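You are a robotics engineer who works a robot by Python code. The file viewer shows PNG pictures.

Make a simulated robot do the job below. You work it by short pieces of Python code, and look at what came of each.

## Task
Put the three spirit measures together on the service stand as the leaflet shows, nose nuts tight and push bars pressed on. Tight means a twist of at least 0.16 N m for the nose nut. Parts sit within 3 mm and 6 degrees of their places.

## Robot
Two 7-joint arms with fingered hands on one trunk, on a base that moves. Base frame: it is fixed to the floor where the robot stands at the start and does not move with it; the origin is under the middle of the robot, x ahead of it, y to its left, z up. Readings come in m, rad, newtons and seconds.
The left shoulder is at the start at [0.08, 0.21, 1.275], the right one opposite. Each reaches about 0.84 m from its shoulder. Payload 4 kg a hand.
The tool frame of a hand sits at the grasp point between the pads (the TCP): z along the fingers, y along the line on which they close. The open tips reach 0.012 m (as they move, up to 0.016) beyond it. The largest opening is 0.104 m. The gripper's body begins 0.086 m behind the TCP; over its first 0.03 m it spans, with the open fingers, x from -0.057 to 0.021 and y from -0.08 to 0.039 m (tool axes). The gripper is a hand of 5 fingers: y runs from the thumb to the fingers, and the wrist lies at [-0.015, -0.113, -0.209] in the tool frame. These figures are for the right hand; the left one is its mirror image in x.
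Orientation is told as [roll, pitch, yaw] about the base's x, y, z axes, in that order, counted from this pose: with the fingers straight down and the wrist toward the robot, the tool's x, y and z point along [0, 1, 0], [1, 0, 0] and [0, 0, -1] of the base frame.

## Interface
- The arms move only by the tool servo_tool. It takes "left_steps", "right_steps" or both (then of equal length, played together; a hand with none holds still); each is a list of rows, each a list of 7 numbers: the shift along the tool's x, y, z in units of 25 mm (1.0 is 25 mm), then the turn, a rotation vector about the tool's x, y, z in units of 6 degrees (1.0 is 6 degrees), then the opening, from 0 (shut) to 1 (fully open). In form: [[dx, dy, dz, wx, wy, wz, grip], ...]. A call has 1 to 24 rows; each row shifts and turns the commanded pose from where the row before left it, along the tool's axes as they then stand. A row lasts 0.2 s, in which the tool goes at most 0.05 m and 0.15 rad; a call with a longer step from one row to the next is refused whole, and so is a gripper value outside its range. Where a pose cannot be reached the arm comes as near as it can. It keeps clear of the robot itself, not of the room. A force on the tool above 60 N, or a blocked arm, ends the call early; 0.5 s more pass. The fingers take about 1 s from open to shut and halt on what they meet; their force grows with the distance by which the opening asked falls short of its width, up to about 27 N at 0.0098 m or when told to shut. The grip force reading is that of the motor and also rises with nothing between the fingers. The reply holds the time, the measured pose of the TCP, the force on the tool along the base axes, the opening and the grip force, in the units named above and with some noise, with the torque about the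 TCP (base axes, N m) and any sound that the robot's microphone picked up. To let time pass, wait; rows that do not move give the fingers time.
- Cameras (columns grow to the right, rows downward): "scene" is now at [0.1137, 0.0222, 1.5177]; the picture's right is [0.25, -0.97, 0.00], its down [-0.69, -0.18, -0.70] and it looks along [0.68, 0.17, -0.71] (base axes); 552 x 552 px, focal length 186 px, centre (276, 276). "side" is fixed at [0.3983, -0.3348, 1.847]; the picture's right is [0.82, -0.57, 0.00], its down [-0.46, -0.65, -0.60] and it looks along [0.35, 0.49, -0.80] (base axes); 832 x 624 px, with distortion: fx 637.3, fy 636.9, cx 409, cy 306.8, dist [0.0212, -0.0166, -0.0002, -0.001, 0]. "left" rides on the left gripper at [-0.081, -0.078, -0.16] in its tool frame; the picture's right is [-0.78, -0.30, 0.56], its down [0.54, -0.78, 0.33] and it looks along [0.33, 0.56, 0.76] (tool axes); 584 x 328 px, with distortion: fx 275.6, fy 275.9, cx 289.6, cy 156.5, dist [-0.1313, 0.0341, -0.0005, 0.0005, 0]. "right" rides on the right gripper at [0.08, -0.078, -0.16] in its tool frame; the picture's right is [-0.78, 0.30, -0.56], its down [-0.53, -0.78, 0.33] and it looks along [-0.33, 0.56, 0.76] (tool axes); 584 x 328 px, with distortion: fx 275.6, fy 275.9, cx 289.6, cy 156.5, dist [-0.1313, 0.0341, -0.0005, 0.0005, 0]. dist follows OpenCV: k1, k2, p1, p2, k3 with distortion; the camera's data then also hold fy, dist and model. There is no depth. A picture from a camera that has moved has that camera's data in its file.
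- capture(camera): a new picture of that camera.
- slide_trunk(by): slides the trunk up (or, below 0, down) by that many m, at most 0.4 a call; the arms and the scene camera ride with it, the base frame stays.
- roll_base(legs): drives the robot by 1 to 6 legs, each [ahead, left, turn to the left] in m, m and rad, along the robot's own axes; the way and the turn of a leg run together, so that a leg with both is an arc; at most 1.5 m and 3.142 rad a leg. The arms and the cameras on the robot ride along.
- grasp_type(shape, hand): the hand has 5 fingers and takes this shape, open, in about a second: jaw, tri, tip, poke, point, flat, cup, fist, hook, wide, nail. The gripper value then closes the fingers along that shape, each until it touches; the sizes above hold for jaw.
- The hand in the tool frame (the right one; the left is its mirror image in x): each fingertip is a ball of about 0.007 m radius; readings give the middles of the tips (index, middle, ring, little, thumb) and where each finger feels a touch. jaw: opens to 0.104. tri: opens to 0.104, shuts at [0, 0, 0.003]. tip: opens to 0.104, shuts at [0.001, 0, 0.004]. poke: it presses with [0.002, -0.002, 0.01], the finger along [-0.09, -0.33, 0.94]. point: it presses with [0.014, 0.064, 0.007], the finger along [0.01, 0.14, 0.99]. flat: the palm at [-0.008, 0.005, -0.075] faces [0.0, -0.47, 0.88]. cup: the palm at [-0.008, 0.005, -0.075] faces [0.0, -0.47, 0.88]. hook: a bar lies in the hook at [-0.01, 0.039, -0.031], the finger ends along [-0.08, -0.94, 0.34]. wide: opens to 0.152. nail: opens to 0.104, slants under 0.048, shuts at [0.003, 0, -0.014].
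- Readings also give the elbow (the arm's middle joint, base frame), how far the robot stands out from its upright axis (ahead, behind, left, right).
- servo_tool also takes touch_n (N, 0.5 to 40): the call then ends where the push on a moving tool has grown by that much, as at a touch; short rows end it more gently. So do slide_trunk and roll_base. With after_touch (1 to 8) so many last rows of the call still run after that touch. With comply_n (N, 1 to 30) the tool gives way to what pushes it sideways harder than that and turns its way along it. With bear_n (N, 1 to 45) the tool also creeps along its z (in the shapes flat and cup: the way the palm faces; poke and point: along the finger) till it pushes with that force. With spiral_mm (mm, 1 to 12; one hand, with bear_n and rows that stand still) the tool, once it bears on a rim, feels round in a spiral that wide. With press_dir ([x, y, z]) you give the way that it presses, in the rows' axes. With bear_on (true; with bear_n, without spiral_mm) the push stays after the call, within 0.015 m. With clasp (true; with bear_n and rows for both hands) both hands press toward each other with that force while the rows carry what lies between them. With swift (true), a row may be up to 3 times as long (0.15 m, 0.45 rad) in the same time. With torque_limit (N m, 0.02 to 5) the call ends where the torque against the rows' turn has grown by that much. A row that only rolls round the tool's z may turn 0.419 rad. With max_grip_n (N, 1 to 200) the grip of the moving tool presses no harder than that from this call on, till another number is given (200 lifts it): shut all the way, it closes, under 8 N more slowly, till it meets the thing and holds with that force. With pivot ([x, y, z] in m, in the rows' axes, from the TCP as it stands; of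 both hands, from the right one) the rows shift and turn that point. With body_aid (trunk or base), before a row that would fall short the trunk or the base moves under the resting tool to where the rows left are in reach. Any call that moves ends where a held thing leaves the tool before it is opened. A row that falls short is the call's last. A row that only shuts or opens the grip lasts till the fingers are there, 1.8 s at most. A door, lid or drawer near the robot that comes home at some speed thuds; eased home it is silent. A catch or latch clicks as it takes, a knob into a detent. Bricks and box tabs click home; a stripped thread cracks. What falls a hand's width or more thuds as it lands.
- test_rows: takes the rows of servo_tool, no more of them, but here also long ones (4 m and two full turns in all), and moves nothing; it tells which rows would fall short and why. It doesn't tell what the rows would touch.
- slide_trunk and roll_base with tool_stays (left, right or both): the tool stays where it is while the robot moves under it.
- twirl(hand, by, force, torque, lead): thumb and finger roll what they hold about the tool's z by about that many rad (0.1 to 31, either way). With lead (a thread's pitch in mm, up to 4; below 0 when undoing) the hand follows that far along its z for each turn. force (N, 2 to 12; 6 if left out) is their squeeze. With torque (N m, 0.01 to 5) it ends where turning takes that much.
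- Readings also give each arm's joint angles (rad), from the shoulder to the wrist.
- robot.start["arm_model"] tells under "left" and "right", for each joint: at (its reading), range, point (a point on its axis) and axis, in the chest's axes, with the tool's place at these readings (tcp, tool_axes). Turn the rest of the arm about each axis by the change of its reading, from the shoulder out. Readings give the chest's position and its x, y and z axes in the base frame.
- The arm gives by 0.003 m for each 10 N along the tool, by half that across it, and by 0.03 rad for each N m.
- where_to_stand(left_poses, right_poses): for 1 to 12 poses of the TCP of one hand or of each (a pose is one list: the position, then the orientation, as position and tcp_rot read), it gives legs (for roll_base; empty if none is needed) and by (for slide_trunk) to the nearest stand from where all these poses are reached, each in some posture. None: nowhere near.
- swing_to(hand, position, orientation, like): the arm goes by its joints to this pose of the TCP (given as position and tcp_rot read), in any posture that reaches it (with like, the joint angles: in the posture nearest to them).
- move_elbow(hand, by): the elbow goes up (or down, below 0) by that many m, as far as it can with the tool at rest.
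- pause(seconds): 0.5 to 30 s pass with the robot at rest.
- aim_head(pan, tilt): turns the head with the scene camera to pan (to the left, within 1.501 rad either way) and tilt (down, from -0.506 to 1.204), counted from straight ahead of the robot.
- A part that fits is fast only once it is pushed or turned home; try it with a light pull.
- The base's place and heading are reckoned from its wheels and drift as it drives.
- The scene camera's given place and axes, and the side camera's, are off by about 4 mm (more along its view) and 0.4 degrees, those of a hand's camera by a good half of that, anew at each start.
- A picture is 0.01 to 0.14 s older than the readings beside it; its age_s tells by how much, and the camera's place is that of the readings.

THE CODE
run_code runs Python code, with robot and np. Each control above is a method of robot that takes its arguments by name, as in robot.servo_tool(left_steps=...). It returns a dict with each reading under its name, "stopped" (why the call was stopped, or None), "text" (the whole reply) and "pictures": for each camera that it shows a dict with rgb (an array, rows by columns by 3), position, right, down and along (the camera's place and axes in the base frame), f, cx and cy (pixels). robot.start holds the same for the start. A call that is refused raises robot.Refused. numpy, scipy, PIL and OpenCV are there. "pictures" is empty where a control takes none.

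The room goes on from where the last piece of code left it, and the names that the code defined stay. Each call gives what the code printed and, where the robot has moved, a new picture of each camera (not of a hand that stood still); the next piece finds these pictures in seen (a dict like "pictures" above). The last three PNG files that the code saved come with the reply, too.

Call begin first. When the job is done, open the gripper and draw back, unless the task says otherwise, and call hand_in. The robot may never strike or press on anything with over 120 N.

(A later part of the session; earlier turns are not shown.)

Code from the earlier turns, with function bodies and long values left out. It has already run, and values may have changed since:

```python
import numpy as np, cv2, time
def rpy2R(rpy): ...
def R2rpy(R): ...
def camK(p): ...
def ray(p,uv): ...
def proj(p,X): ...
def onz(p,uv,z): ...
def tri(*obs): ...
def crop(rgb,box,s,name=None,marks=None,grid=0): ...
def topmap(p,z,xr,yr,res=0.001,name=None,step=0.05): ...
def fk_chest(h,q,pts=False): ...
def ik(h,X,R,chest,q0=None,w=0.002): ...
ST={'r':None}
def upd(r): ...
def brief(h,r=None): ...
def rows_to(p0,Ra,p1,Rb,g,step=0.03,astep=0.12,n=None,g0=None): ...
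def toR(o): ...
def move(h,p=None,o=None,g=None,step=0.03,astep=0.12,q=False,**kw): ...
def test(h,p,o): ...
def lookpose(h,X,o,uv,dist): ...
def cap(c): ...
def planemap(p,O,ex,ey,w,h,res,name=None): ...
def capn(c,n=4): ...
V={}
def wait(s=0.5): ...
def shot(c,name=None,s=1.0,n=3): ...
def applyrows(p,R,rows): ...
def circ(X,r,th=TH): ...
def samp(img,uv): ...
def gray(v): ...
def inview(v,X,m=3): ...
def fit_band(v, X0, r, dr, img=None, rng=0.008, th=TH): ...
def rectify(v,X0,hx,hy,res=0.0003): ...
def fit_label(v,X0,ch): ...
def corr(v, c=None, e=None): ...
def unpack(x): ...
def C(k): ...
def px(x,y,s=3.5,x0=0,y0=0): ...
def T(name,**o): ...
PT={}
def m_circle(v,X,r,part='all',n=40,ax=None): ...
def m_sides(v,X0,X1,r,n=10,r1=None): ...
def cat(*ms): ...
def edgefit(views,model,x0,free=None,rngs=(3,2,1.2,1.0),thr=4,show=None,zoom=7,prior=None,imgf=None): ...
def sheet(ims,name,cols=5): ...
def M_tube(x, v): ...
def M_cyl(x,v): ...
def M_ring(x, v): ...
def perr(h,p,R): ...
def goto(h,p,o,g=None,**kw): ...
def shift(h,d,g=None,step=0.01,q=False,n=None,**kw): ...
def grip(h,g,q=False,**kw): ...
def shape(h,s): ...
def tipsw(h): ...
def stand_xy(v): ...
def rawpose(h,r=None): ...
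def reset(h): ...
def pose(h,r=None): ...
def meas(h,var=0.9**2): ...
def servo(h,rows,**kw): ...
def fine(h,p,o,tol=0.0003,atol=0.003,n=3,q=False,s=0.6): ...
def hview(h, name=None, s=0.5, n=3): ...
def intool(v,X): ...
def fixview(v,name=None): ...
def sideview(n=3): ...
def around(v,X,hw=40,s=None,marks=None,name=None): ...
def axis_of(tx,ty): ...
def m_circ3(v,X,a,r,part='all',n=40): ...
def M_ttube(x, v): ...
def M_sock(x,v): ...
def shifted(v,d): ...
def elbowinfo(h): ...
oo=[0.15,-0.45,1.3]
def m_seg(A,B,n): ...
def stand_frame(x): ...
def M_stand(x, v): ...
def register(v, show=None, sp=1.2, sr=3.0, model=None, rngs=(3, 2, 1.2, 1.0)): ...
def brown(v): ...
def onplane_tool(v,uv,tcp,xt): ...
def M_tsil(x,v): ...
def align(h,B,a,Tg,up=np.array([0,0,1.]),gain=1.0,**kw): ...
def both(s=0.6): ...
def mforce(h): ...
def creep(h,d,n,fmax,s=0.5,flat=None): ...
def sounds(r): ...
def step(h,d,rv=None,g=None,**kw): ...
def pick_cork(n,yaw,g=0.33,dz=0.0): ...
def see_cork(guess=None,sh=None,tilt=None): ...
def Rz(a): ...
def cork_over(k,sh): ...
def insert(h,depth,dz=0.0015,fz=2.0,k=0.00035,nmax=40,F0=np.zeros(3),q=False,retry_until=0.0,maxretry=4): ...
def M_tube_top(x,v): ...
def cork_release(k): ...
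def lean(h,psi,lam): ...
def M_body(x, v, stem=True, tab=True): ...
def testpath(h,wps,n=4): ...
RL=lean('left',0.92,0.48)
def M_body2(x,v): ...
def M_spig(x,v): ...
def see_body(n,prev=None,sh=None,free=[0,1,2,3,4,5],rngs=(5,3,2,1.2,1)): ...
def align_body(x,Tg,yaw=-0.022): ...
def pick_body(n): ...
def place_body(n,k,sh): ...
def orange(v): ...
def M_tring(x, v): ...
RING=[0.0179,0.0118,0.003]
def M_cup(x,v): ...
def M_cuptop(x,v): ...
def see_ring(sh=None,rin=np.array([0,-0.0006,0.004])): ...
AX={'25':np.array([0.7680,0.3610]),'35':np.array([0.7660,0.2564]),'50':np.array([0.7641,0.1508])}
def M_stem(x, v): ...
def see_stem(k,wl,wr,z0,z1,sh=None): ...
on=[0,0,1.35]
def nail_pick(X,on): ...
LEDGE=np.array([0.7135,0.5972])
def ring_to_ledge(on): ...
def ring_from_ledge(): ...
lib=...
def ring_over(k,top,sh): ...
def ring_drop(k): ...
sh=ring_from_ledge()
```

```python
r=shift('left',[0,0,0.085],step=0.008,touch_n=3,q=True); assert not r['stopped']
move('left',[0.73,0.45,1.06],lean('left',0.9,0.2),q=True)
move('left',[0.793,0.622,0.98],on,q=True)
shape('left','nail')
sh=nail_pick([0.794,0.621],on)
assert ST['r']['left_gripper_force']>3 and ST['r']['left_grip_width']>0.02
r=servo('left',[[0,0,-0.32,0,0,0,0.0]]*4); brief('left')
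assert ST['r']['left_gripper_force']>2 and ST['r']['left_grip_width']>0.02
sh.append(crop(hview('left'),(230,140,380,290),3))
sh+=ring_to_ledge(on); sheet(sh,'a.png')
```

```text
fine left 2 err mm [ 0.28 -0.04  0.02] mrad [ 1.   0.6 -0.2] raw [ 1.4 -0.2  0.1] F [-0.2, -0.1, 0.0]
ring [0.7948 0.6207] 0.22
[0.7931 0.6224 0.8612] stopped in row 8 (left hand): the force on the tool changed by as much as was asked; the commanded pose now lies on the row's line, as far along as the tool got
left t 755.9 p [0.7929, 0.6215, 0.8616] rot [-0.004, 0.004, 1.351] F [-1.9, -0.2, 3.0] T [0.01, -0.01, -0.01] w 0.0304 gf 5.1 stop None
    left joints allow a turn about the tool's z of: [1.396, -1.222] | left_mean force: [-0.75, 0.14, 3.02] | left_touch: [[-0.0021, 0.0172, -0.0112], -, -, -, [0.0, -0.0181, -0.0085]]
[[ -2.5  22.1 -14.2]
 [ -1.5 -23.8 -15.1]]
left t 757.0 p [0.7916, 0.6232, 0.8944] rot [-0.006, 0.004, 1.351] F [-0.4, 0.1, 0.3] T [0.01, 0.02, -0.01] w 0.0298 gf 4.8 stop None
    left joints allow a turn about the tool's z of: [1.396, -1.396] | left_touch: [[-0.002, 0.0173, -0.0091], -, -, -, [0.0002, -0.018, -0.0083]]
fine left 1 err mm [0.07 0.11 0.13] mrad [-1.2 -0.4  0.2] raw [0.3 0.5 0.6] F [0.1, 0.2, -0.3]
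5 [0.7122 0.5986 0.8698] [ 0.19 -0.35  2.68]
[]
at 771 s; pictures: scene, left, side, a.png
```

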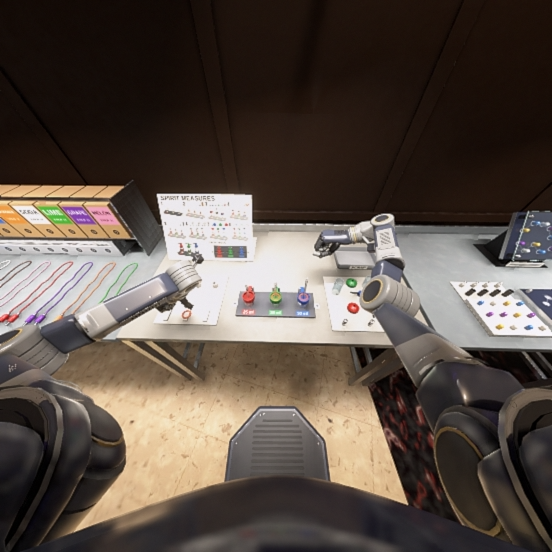

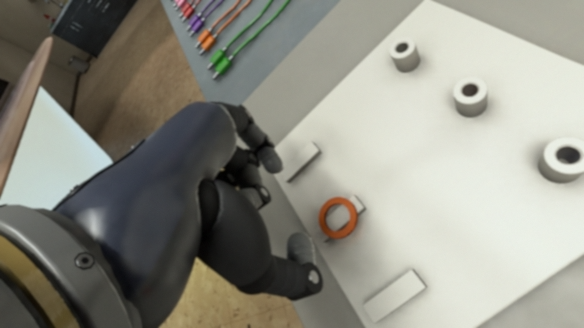

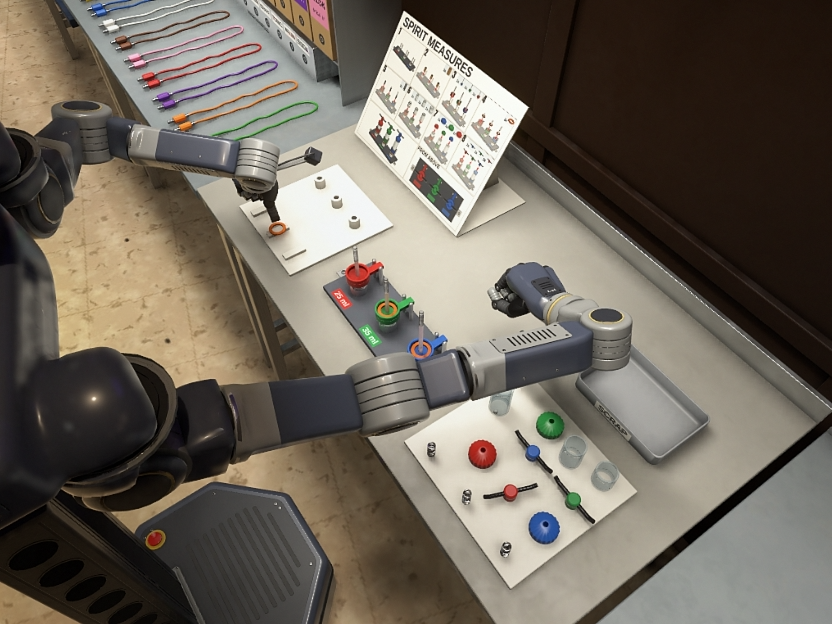

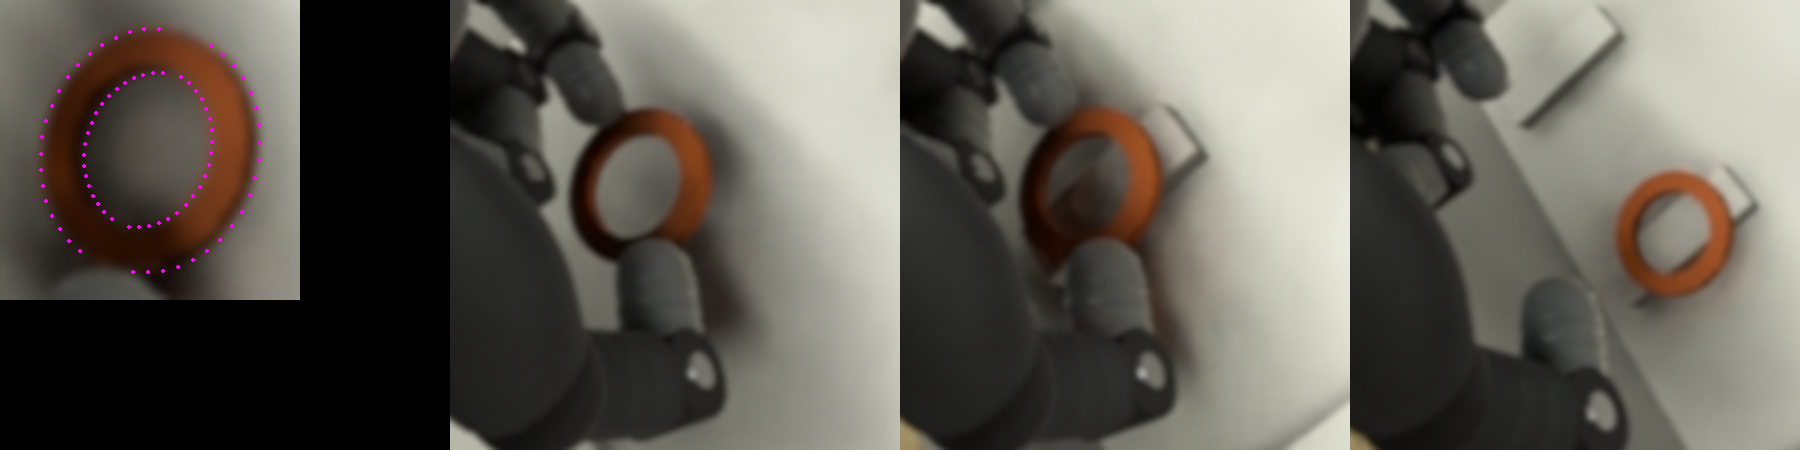

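```python
sh=ring_from_ledge()
move('right',[0.91,0.21,1.02],oo,q=True); elbowinfo('right')
ring_over('25',0.9945,sh); sheet(sh,'a.png',cols=4)
```

```text
fine left 1 err mm [0.12 0.15 0.05] mrad [-0.5  0.1  0.2] raw [0.5 0.6 0.2] F [-0.4, 0.8, 0.2]
[ 1.3437 -0.284   0.    ] 0.3
None
[-0.01  0.03  0.  ]
ring in tool [-0.4148 -0.8427  4.1842] 0.28
left t 782.8 p [0.7134, 0.5982, 0.8825] rot [-0.481, -0.002, 0.917] F [0.5, -0.2, 0.2] T [0.01, 0.0, -0.01] w 0.0285 gf 4.1 stop None
    left joints allow a turn about the tool's z of: [5.934, -2.269] | left_mean force: [-0.08, -0.01, 0.09] | left_touch: [[0.0001, 0.017, 0.0036], -, -, -, [0.0006, -0.0176, 0.0032]]
   tips [[-0.3, 21.6, 3.6], [9.7, -4.4, -49.7], [24.9, -6.6, -58.9], [36.0, -8.0, -65.6], [0.3, -24.8, 2.3]]
ring in tool [-0.0927 -1.0655  4.0475] [1.6589 0.291 ] 0.38
right elbow [0.6004, 0.0529, 1.1549] q [-0.024, 1.21, 0.412, 0.339, 0.721, -1.52, -1.454]
fine left 2 err mm [0.17 0.03 0.11] mrad [0.6 0.3 0.3] raw [0.6 0.1 0.4] F [-0.6, 0.1, 0.1]
ring vs axis [-0.7752  0.4078]
ring [0.7679 0.3617 0.9411] tilt [-5.1 -4.1] 0.45 in tool [0.1 0.1 4.4] reg (array([-0.7,  0.3,  1.7, -0. , -1. ,  0.2]), 0.26) (array([-1.3,  0. , -1.4,  5.4,  0.4,  0.4]), 0.37)
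stem [0.7674 0.3604] [ 0.7 -0.2] 0.43
off [-0.5312 -1.2996]
ring [0.7666 0.3607 0.9386] tilt [-0.  -8.5] 0.39 in tool [-0.6 -0.5  3. ] reg (array([-1.1,  0.8,  1.3, -0.3, -1.2,  1.4]), 0.25) (array([-1.3,  0. , -1.4,  4.8,  0.5,  0.3]), 0.37)
stem [0.7672 0.3606] [0.8 0.1] 0.43
off [ 0.6376 -0.1311]
ring [0.7668 0.3604 0.9382] tilt [ 0.3 -8.6] 0.41 in tool [-0.6 -0.6  3. ] reg (array([-1.3,  0.6,  0.8, -0.6, -1. ,  1.7]), 0.24) (array([-1.3, -0. , -1.7,  5.9,  0.7,  0.1]), 0.38)
stem [0.7671 0.3608] [ 1.2 -0.5] 0.49
off [0.3643 0.4452]
[ 0.14 -0.35 -0.16]
ring [0.7671 0.3608 0.9374] tilt [-4.8 -4.3] 0.44 in tool [-0.3 -0.2  3.7] reg (array([-1.3,  0.7,  0.8, -0.5, -1.2,  2. ]), 0.25) (array([-1.3, -0.1, -1.5,  6.2,  0.4,  0.3]), 0.37)
at 800 s; pictures: scene, right, left, side, a.png
```

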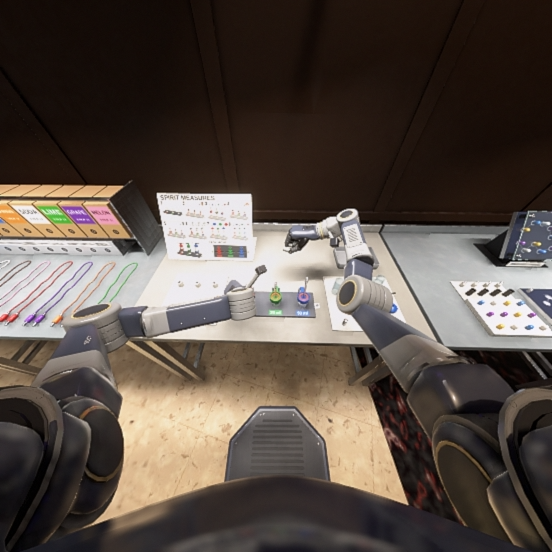

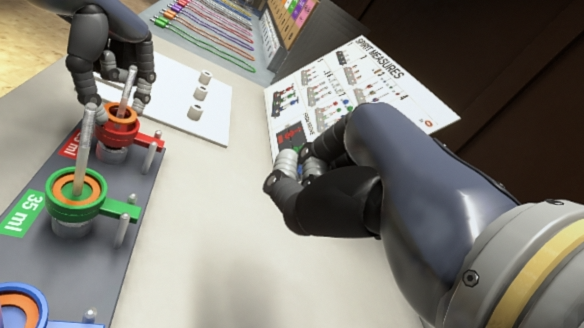

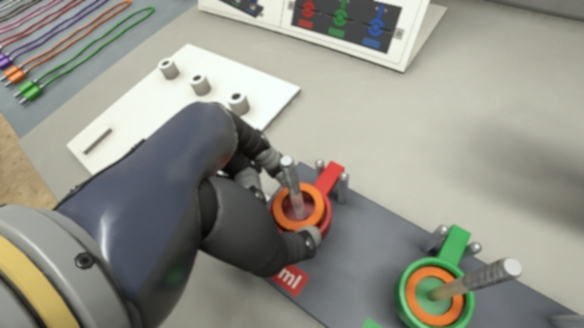

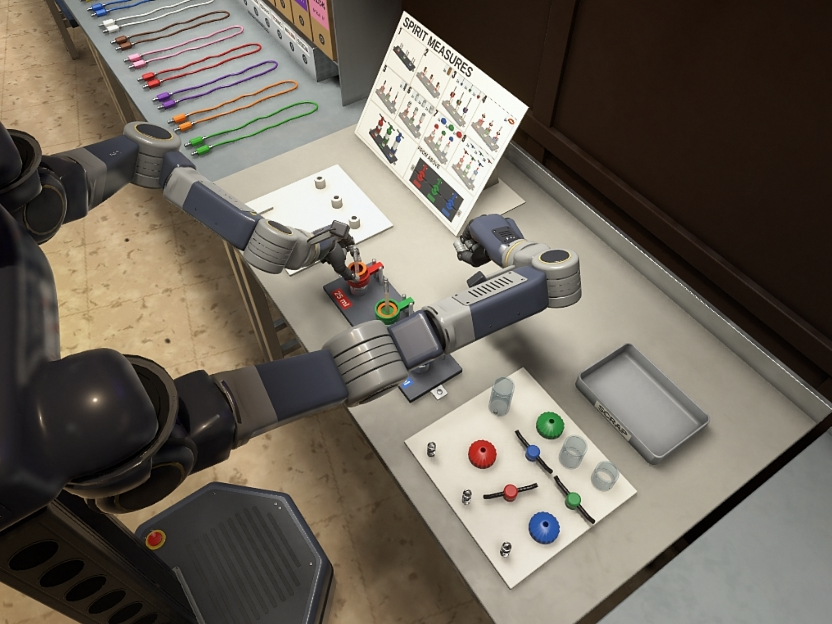

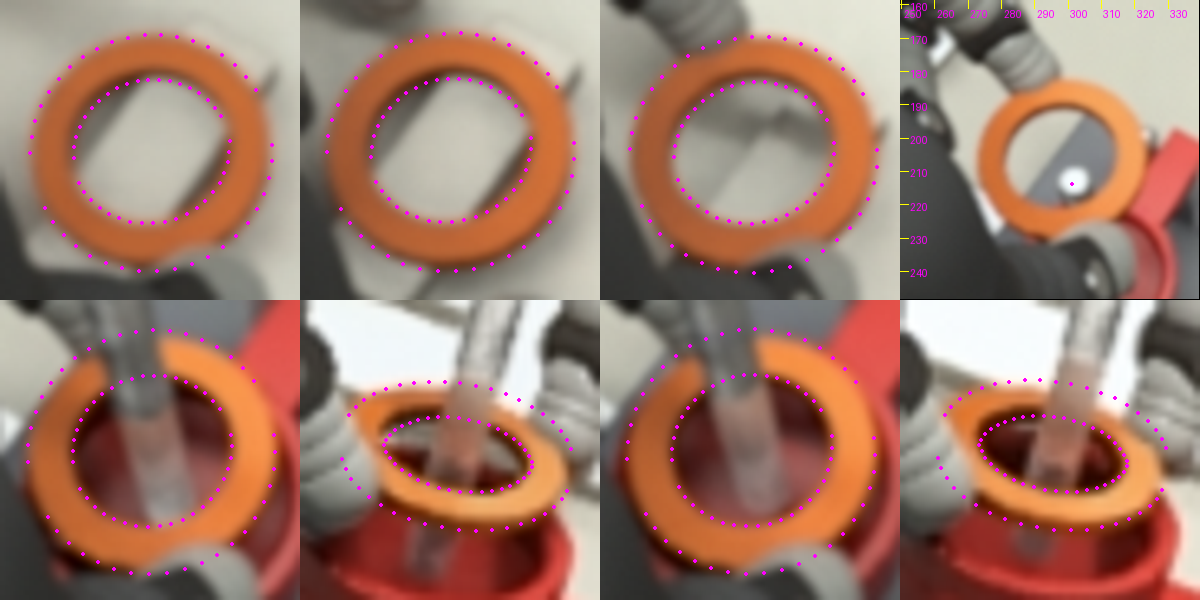

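```python
step('left',[0.0003,0.0002,-0.0018]); wait(0.6); print(mforce('left'),rawpose('left')[0])
ring_drop('25')
```

```text
[-0.01  0.1   0.88] [0.7673 0.3592 0.9376]
[]
[ 0.7675  0.3614  0.9191 -0.      0.0021  0.0179  0.0118  0.003 ] 0.39
at 805 s; pictures: scene, left, side, b.png
```

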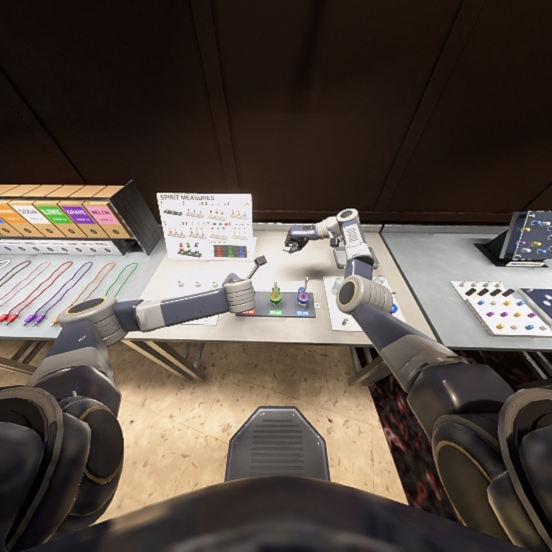

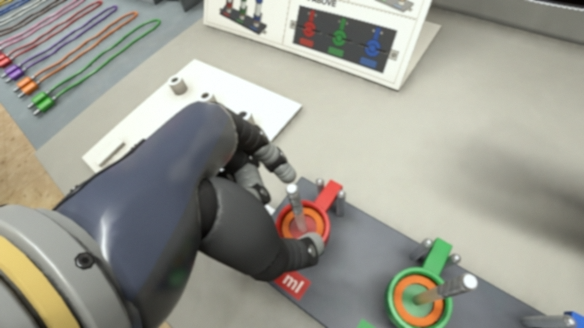

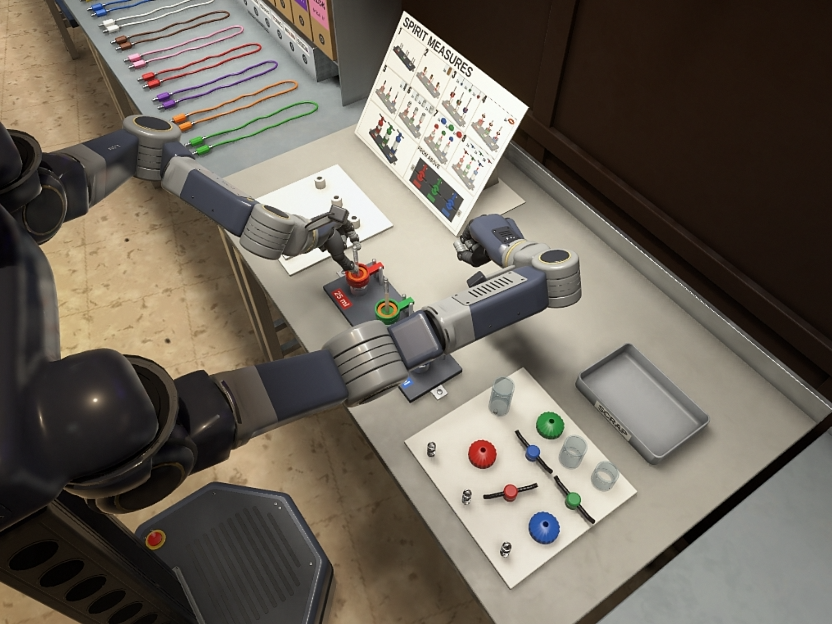

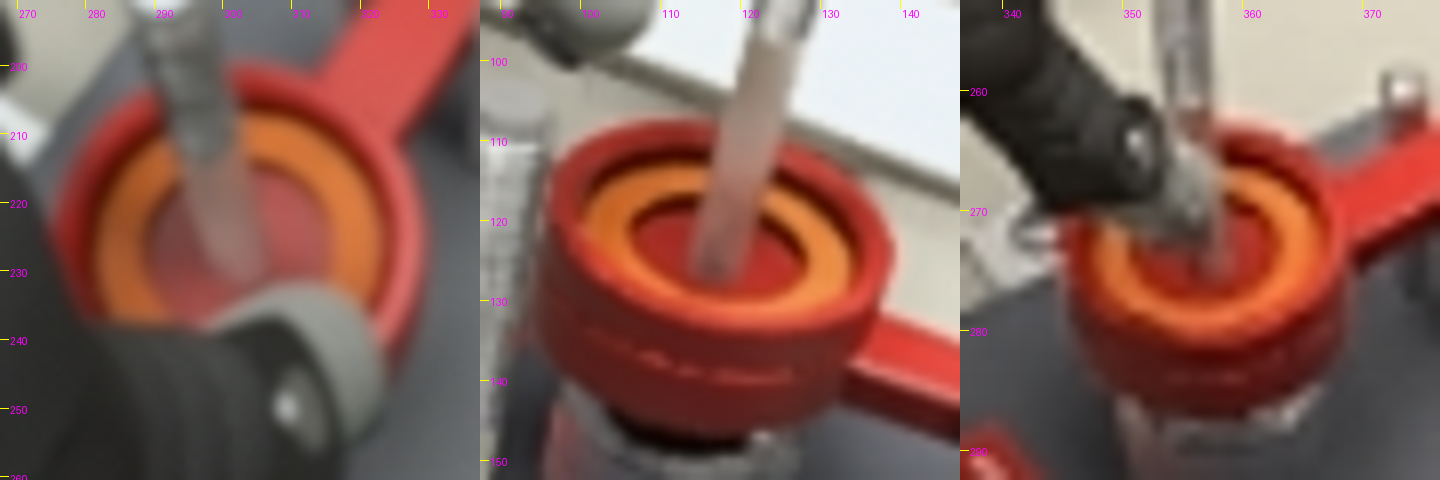

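```python
r=shift('left',[0,0,0.075],step=0.008,touch_n=3,q=True); assert not r['stopped']
move('left',[0.76,0.50,1.06],[0,0,0],q=True); shape('left','fist')
move('right',[0.86,0.02,1.08],[0.1,-0.3,1.0],q=True)
move('right',[0.74,-0.10,1.03],[0,0,0.2],q=True)
shape('right','tri'); grip('right',0.3)
goto('right',[0.70,-0.13,0.975],[0,0,0.1]); elbowinfo('right')
V['q1']=hview('right')
goto('right',[0.72,-0.13,0.975],[0,-0.55,0.15]); elbowinfo('right')
V['q2']=hview('right')
crop(V['q1'],(0,60,330,328),3.5,'a.png',grid=20); crop(V['q2'],(0,60,330,328),3.5,'b.png',grid=20)
```

```text
right t 819.7 p [0.7392, -0.0998, 1.0277] rot [0.0, -0.004, 0.2] F [-1.0, 0.3, 0.4] T [-0.03, -0.02, 0.0] w 0.0301 gf 0.1 stop None
    right joints allow a turn about the tool's z of: [3.84, -2.967] | right_mean force: [0.06, 0.12, -0.18]
   tips [[9.3, 22.0, 4.0], [-8.1, 21.4, 3.3], [-24.0, -7.4, -55.5], [-35.8, -7.7, -61.5], [-0.2, -24.2, 3.7]]
fine right 2 err mm [-0.17  0.02  0.05] mrad [-0.3  0.2 -0.5] raw [-0.7  0.1  0.2] F [-0.6, 0.3, -0.2]
right elbow [0.4335, 0.0193, 0.9983] q [0.23, 0.429, 0.515, 1.815, 0.271, -1.742, -0.744]
fine right 1 err mm [-0.16 -0.03  0.13] mrad [ 0.2  0.  -0.7] raw [-0.6 -0.1  0.5] F [0.3, -0.4, 0.1]
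right elbow [0.3505, 0.0472, 0.9789] q [0.225, 0.126, 0.675, 1.808, 0.948, -1.265, -1.058]
at 826 s; pictures: scene, right, left, side, a.png, b.png
```

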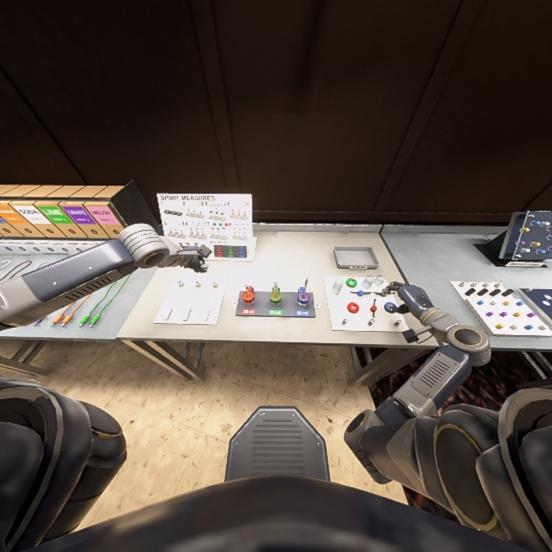

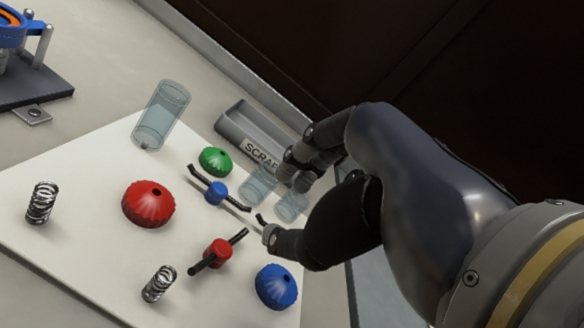

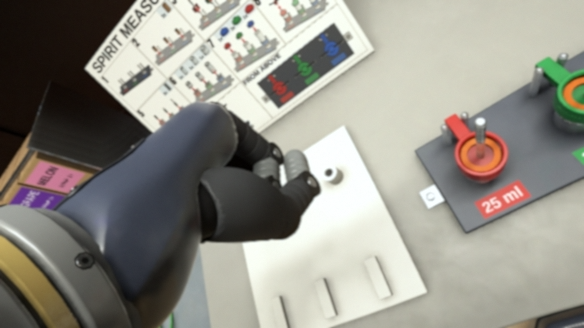

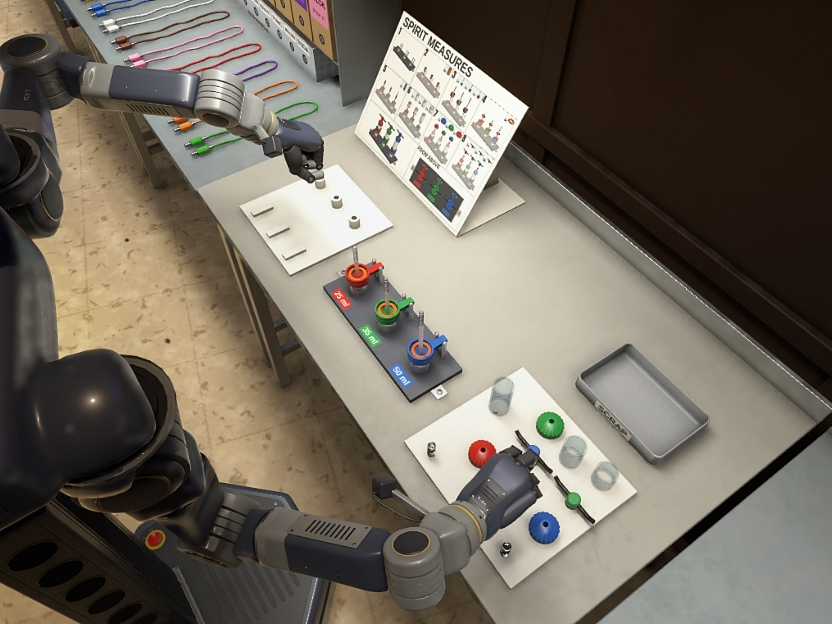

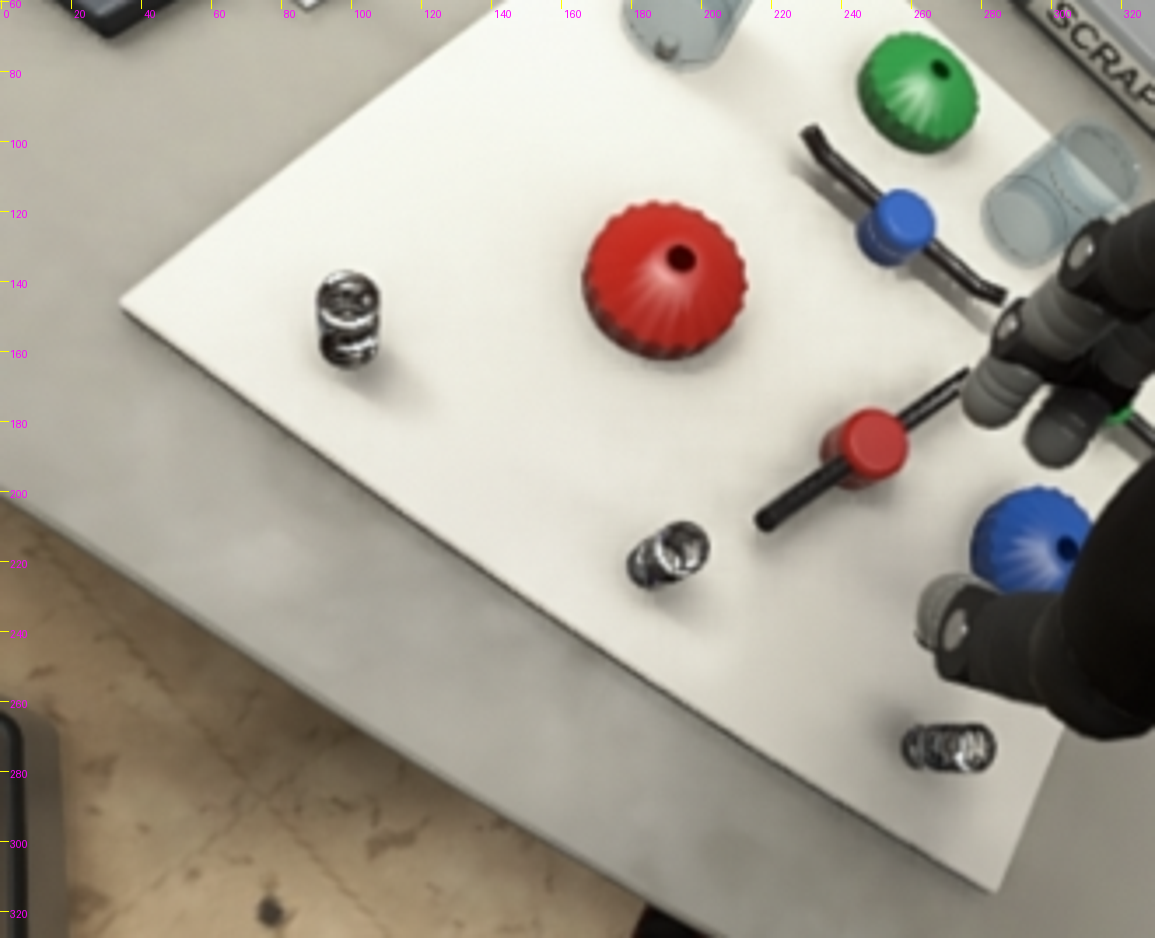

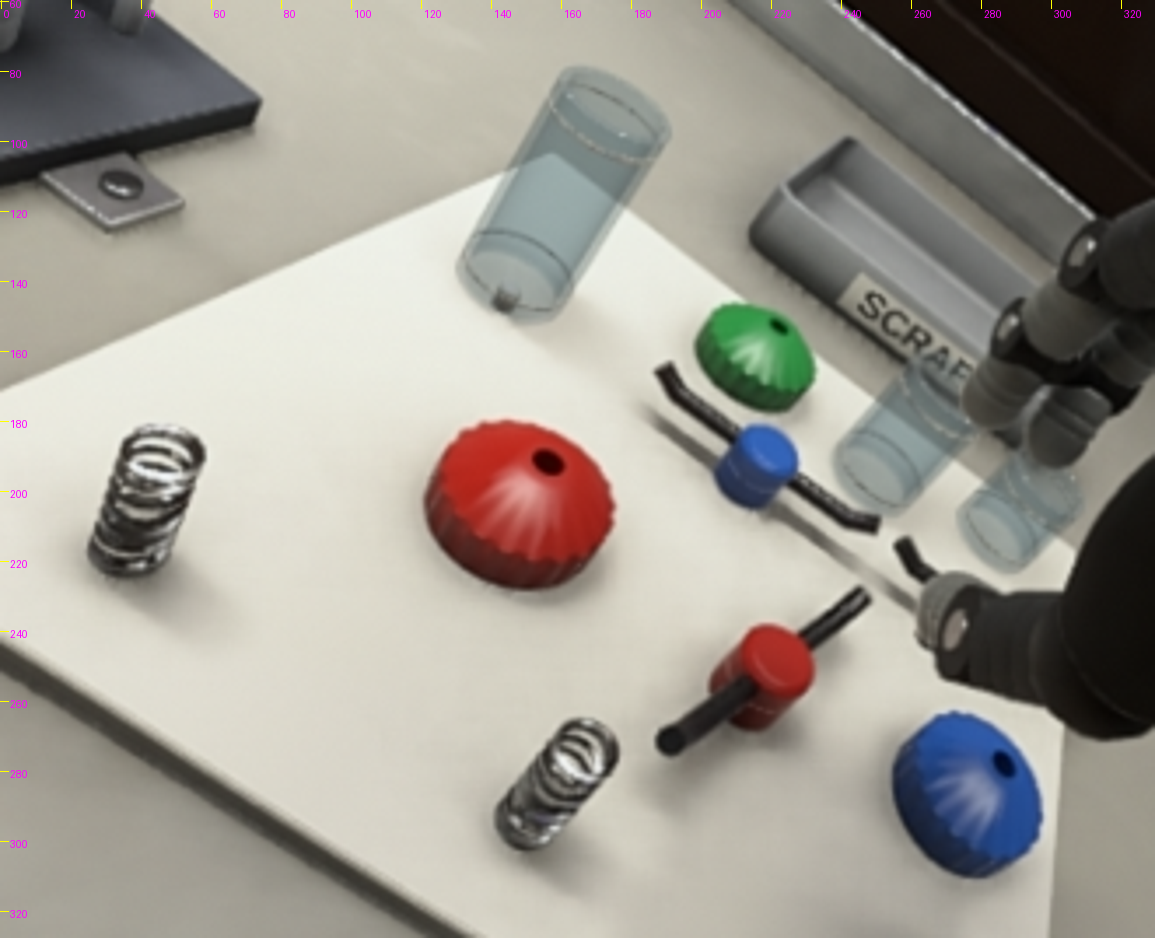

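```python
lib=r'''
def M_sil(x,v): # x,y,ztop,zbot,r
    t=np.array([x[0],x[1],x[2]]);b=np.array([x[0],x[1],x[3]])
    return cat(m_circle(v,t,x[4],'back'),m_sides(v,b,t,x[4]),m_circle(v,b,x[4],'front'))
def M_nut(x,v): # x,y,ztop,zbot,r,zshoulder,rhole
    t=np.array([x[0],x[1],x[2]]);b=np.array([x[0],x[1],x[3]]);s=np.array([x[0],x[1],x[5]])
    return cat(m_circle(v,t,x[6],n=20),m_circle(v,s,x[4],'back'),m_sides(v,b,s,x[4],n=3),m_circle(v,b,x[4],'front'))
'''
open('lib0.py','a').write(lib); exec(lib)
Q={'q1':V['q1'],'q2':V['q2'],'r11':C('r11'),'r8':C('r8'),'r9':C('r9'),'r10':C('r10')}
def p2(x,y): return px(x,y,3.5,0,60)
s1,_=tri((Q['q1'],p2(348,298)),(Q['q2'],p2(163,448)),(Q['r11'],p2(208,298)));print(s1,_)
s2,_=tri((Q['q1'],p2(683,547)),(Q['q2'],p2(587,746)),(Q['r11'],p2(459,572)));print(s2,_)
s3=onz(Q['q1'],p2(972,748),s2[2]);print(s3)
sh=[];PR={}
for n,X,ks in(('s1',s1,['q1','q2','r11']),('s2',s2,['q1','q2','r11']),('s3',s3,['q1','r11'])):
    x,e=edgefit([Q[k] for k in ks],M_sil,[*X,0.868,0.0075],show=sh,rngs=(3,2,1.5,1.2)); print(n,x,e); PR[n]=x
for n,ks in(('br',['q1','q2','r11','r9']),('bb_',['q1','q2','r10']),('bg',['r9','r11','r8'])):
    x,e=edgefit([Q[k] for k in ks],M_cyl,[*PT[n],0.868,0.0105],show=sh,rngs=(3,2,1.5,1.2)); print(n,x,e); PR[n]=x
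sheet(sh,'a.png',cols=6); sh=[]
for n,ks in(('g50',['q2','r8','r9','r10']),('g35',['r9','r10','r11']),('g25',['r9','r11'])):
    x,e=edgefit([Q[k] for k in ks],M_sil,[*PT[n],0.868,0.017],show=sh,rngs=(3,2,1.5,1.2)); print(n,x,e); PR[n]=x
for n,ks in(('nr',['q1','q2','r11','r9']),('ng',['r9','r10','r11']),('nb',['r9','r11'])):
    x,e=edgefit([Q[k] for k in ks],M_nut,[*PT[n],0.868,0.0235,0.88,0.004],show=sh,rngs=(3,2,1.5,1.2)); print(n,x,e); PR[n]=x
sheet(sh,'b.png',cols=6)
```

```text
[0.6806 0.0029 0.9003] [0.7, 1.3, 2.0]
[ 0.6785 -0.0919  0.8997] [0.3, 0.8, 1.1]
[ 0.6755 -0.1862  0.8997]
s1 [0.681  0.0037 0.898  0.8682 0.0067] 0.42
s2 [ 0.6787 -0.0918  0.8989  0.8679  0.0066] 0.49
s3 [ 0.6764 -0.1882  0.898   0.8669  0.0066] 0.2
br [ 0.7406 -0.1247  0.8856  0.8662  0.0103] 0.55
bb_ [ 0.8134 -0.0948  0.8862  0.8681  0.0106] 0.37
bg [ 0.8102 -0.1894  0.8887  0.8699  0.0104] 0.47
g50 [0.8265 0.0047 0.9379 0.8686 0.018 ] 0.45
g35 [ 0.859  -0.1349  0.9171  0.8697  0.0178] 0.5
g25 [ 0.8741 -0.1908  0.9023  0.8715  0.0176] 0.55
nr [ 0.7456 -0.0478  0.8919  0.8692  0.0224  0.8817  0.004 ] 0.44
ng [ 0.8705 -0.074   0.8924  0.87    0.0223  0.8822  0.004 ] 0.52
nb [ 0.7465 -0.1939  0.8927  0.8717  0.0225  0.8817  0.004 ] 0.4
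at 826 s; pictures: a.png, b.png
```

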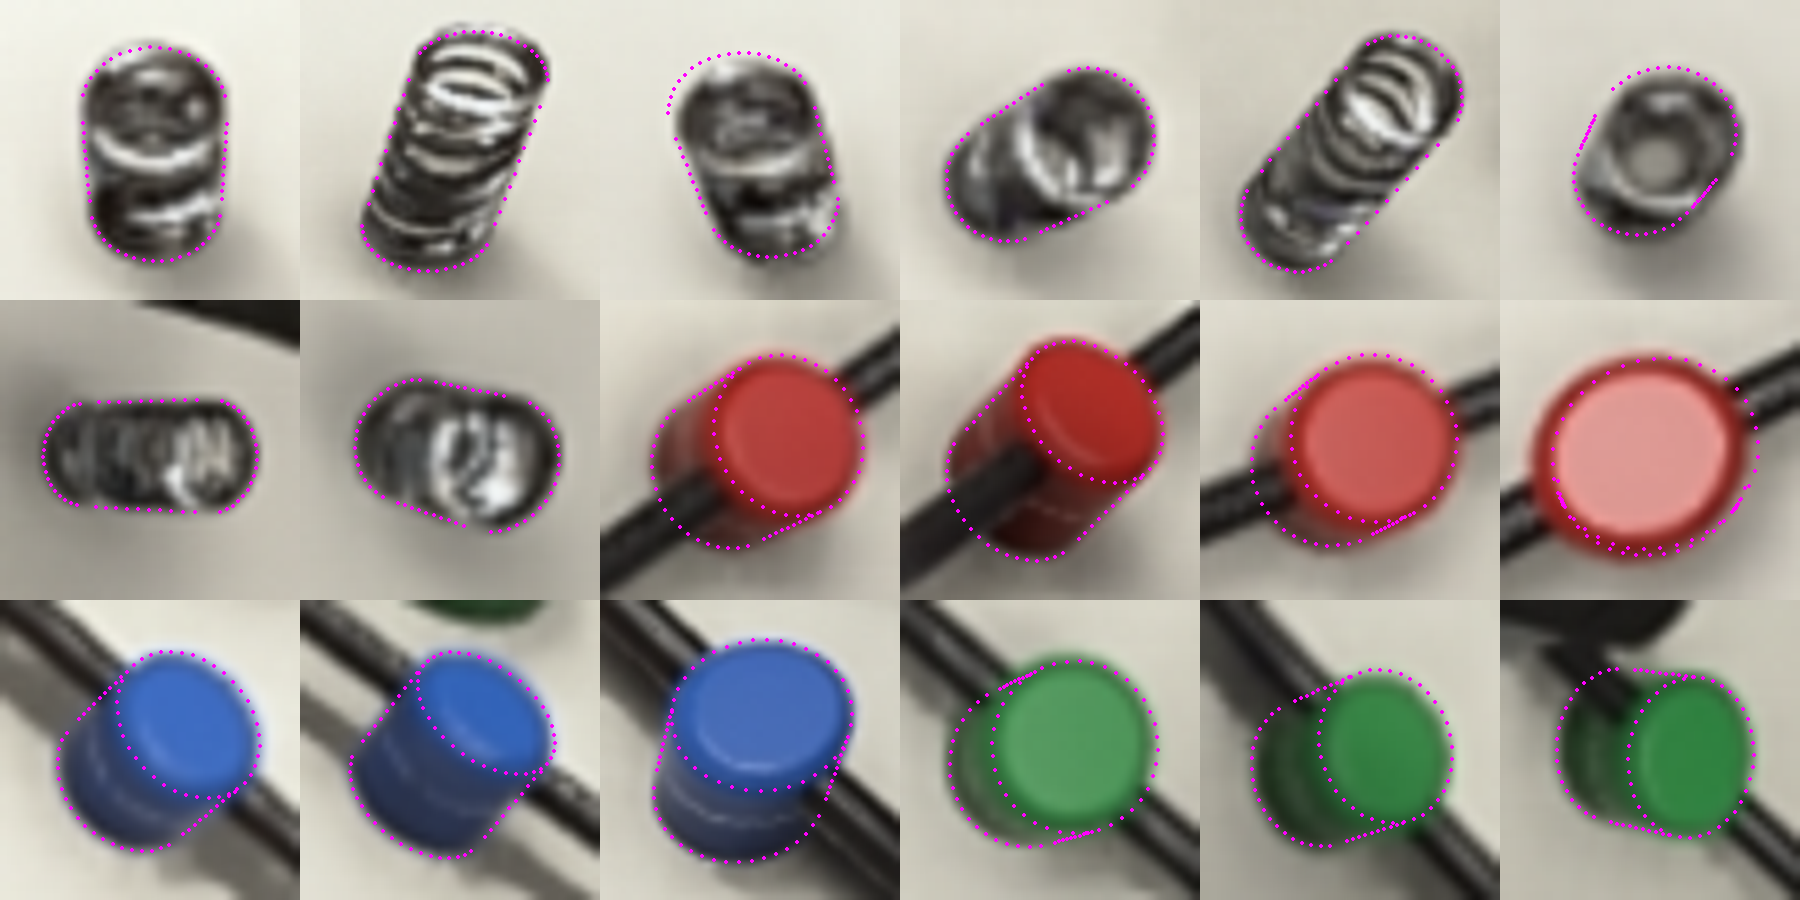

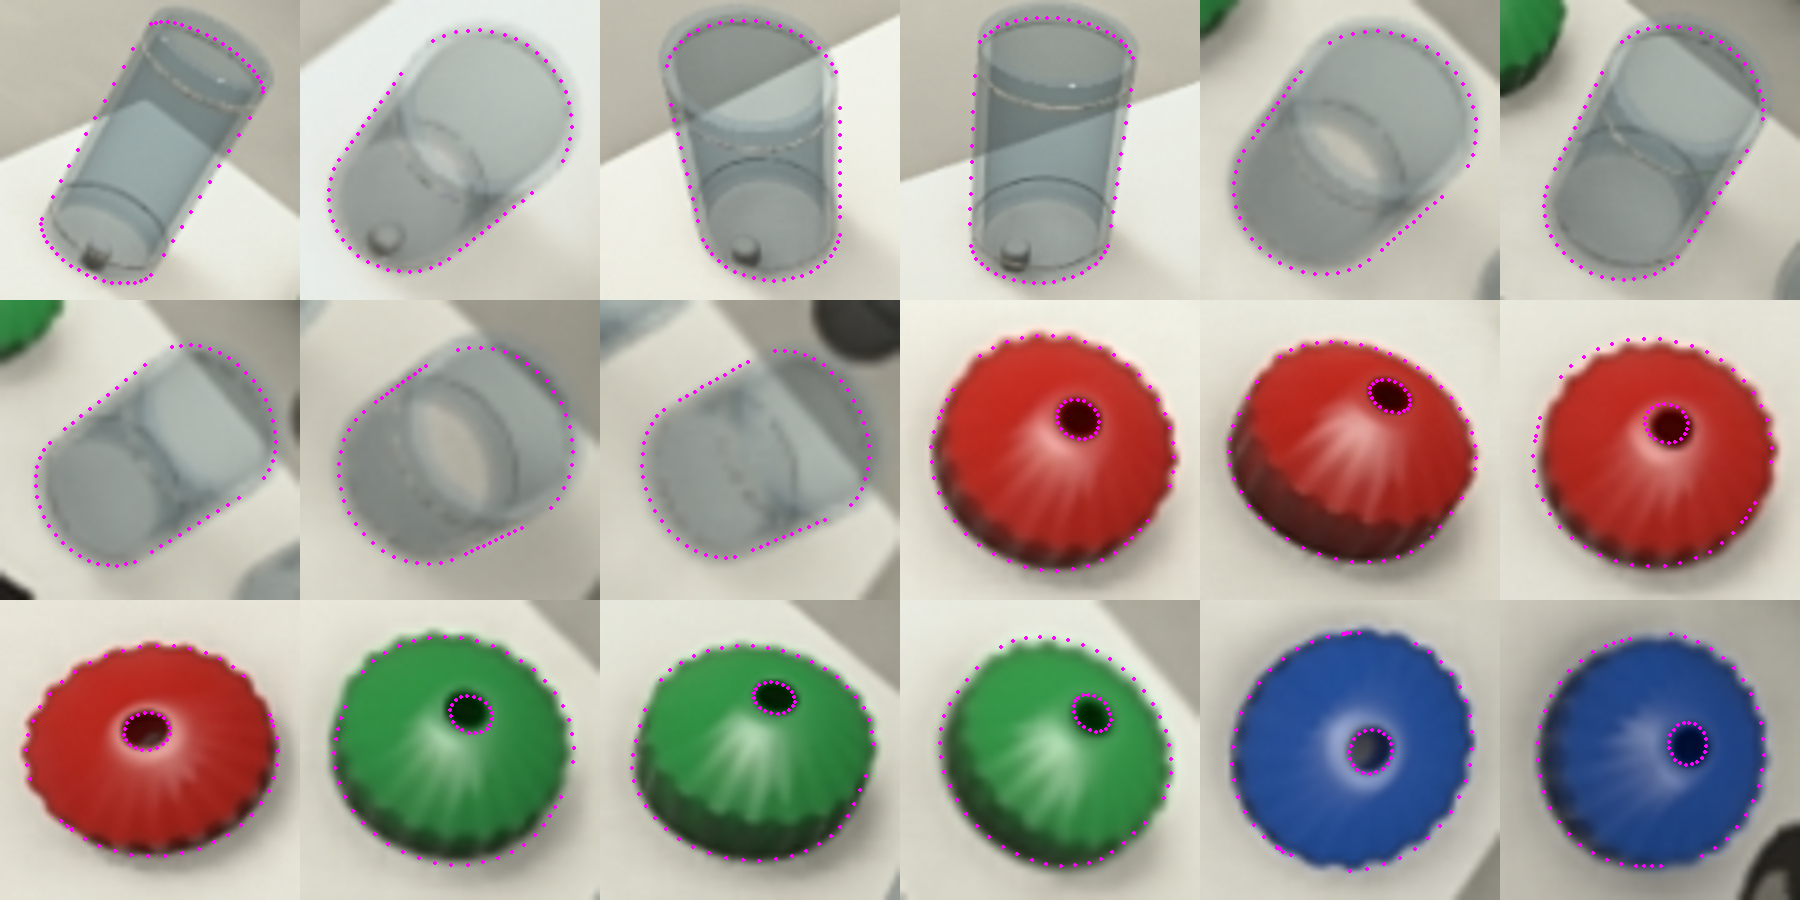

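```python
lib=r'''
ol_=[-0.15,-0.45,-1.3]
SPR=[0.030,0.0067]
def pick_spring(n,yaw=0.3):
    X=PR[n]; o=[0,0,yaw]; R=rpy2R(o)
    move('right',[X[0],X[1],0.99],o,g=0.22,q=True)
    goto('right',[X[0],X[1],0.925],o,step=0.02)
    v=hview('right'); sh=[]
    x,e=edgefit([v],M_sil,[*X[:2],0.8985,0.8685,0.0067],free=[0,1],show=sh,rngs=(5,3,2,1.2)); print(n,(x-X)[:2]*1000,e)
    assert np.linalg.norm((x-X)[:2])<0.005
    tgt=np.array([x[0],x[1],0.8955])-R@[0.0002,0.0006,0]
    r=move('right',tgt,o,step=0.005,touch_n=3,q=True); assert not r['stopped']
    v1=hview('right')
    x,e=edgefit([v1],M_sil,x,free=[0,1],show=sh,rngs=(3,2,1.2)); t=intool(v1,[x[0],x[1],0.892]); print('in tool',t*1000,e)
    d=pose('right')[1]@(np.r_[t[:2],0]-[0.0002,0.0006,0])
    if 0.0007<np.linalg.norm(d)<0.003: shift('right',d,q=True)
    grip('right',0.0,max_grip_n=6)
    for i in range(3):
        r=shift('right',[0,0,0.008],step=0.002,q=True); wait(0.5); F=mforce('right'); print(F,ST['r']['right_grip_width']); assert np.linalg.norm(F)<3
    shift('right',[0,0,0.02],step=0.008,q=True)
    v3=hview('right')
    return sh+[crop(v,(230,150,330,250),3) for v in(v1,v3)]
'''
open('lib0.py','a').write(lib); exec(lib)
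move('left',[0.87,0.361+0.15,1.02],ol_,q=True); elbowinfo('left')
sh=pick_spring('s1'); sheet(sh,'a.png')
```

```text
left elbow [0.5745, 0.6065, 1.2008] q [0.469, 1.356, -1.129, 0.077, 2.171, -1.705, -1.7]
fine right 2 err mm [0.26 0.02 0.18] mrad [ 0.4 -0.1 -1. ] raw [1.3 0.1 0.9] F [-1.0, -0.7, 0.1]
s1 [-0.3226 -0.2847] 0.26
in tool [0.4368 0.3206 3.5305] 0.31
right t 838.4 p [0.6803, 0.0022, 0.8958] rot [-0.002, 0.001, 0.305] F [0.2, -0.1, -0.4] T [0.01, 0.01, 0.02] w 0.0078 gf 4.3 stop None
    right joints allow a turn about the tool's z of: [4.014, -1.047] | right_mean force: [-0.08, -0.34, 0.15] | right_touch: [[0.0053, 0.0067, 0.0044], [-0.0049, 0.0074, 0.003], -, -, [0.0, -0.0045, 0.0029]]
   tips [[9.0, 10.4, 4.0], [-9.9, 9.9, 3.5], [-25.3, -6.7, -57.6], [-36.0, -8.3, -63.9], [-0.2, -9.8, 2.0]]
[-0.03  0.08 -0.11] 0.0043
[-0.24  0.19  0.01] 0.0043
[-0.3  -0.2  -0.14] 0.0043
at 845 s; pictures: scene, right, left, side, a.png
```

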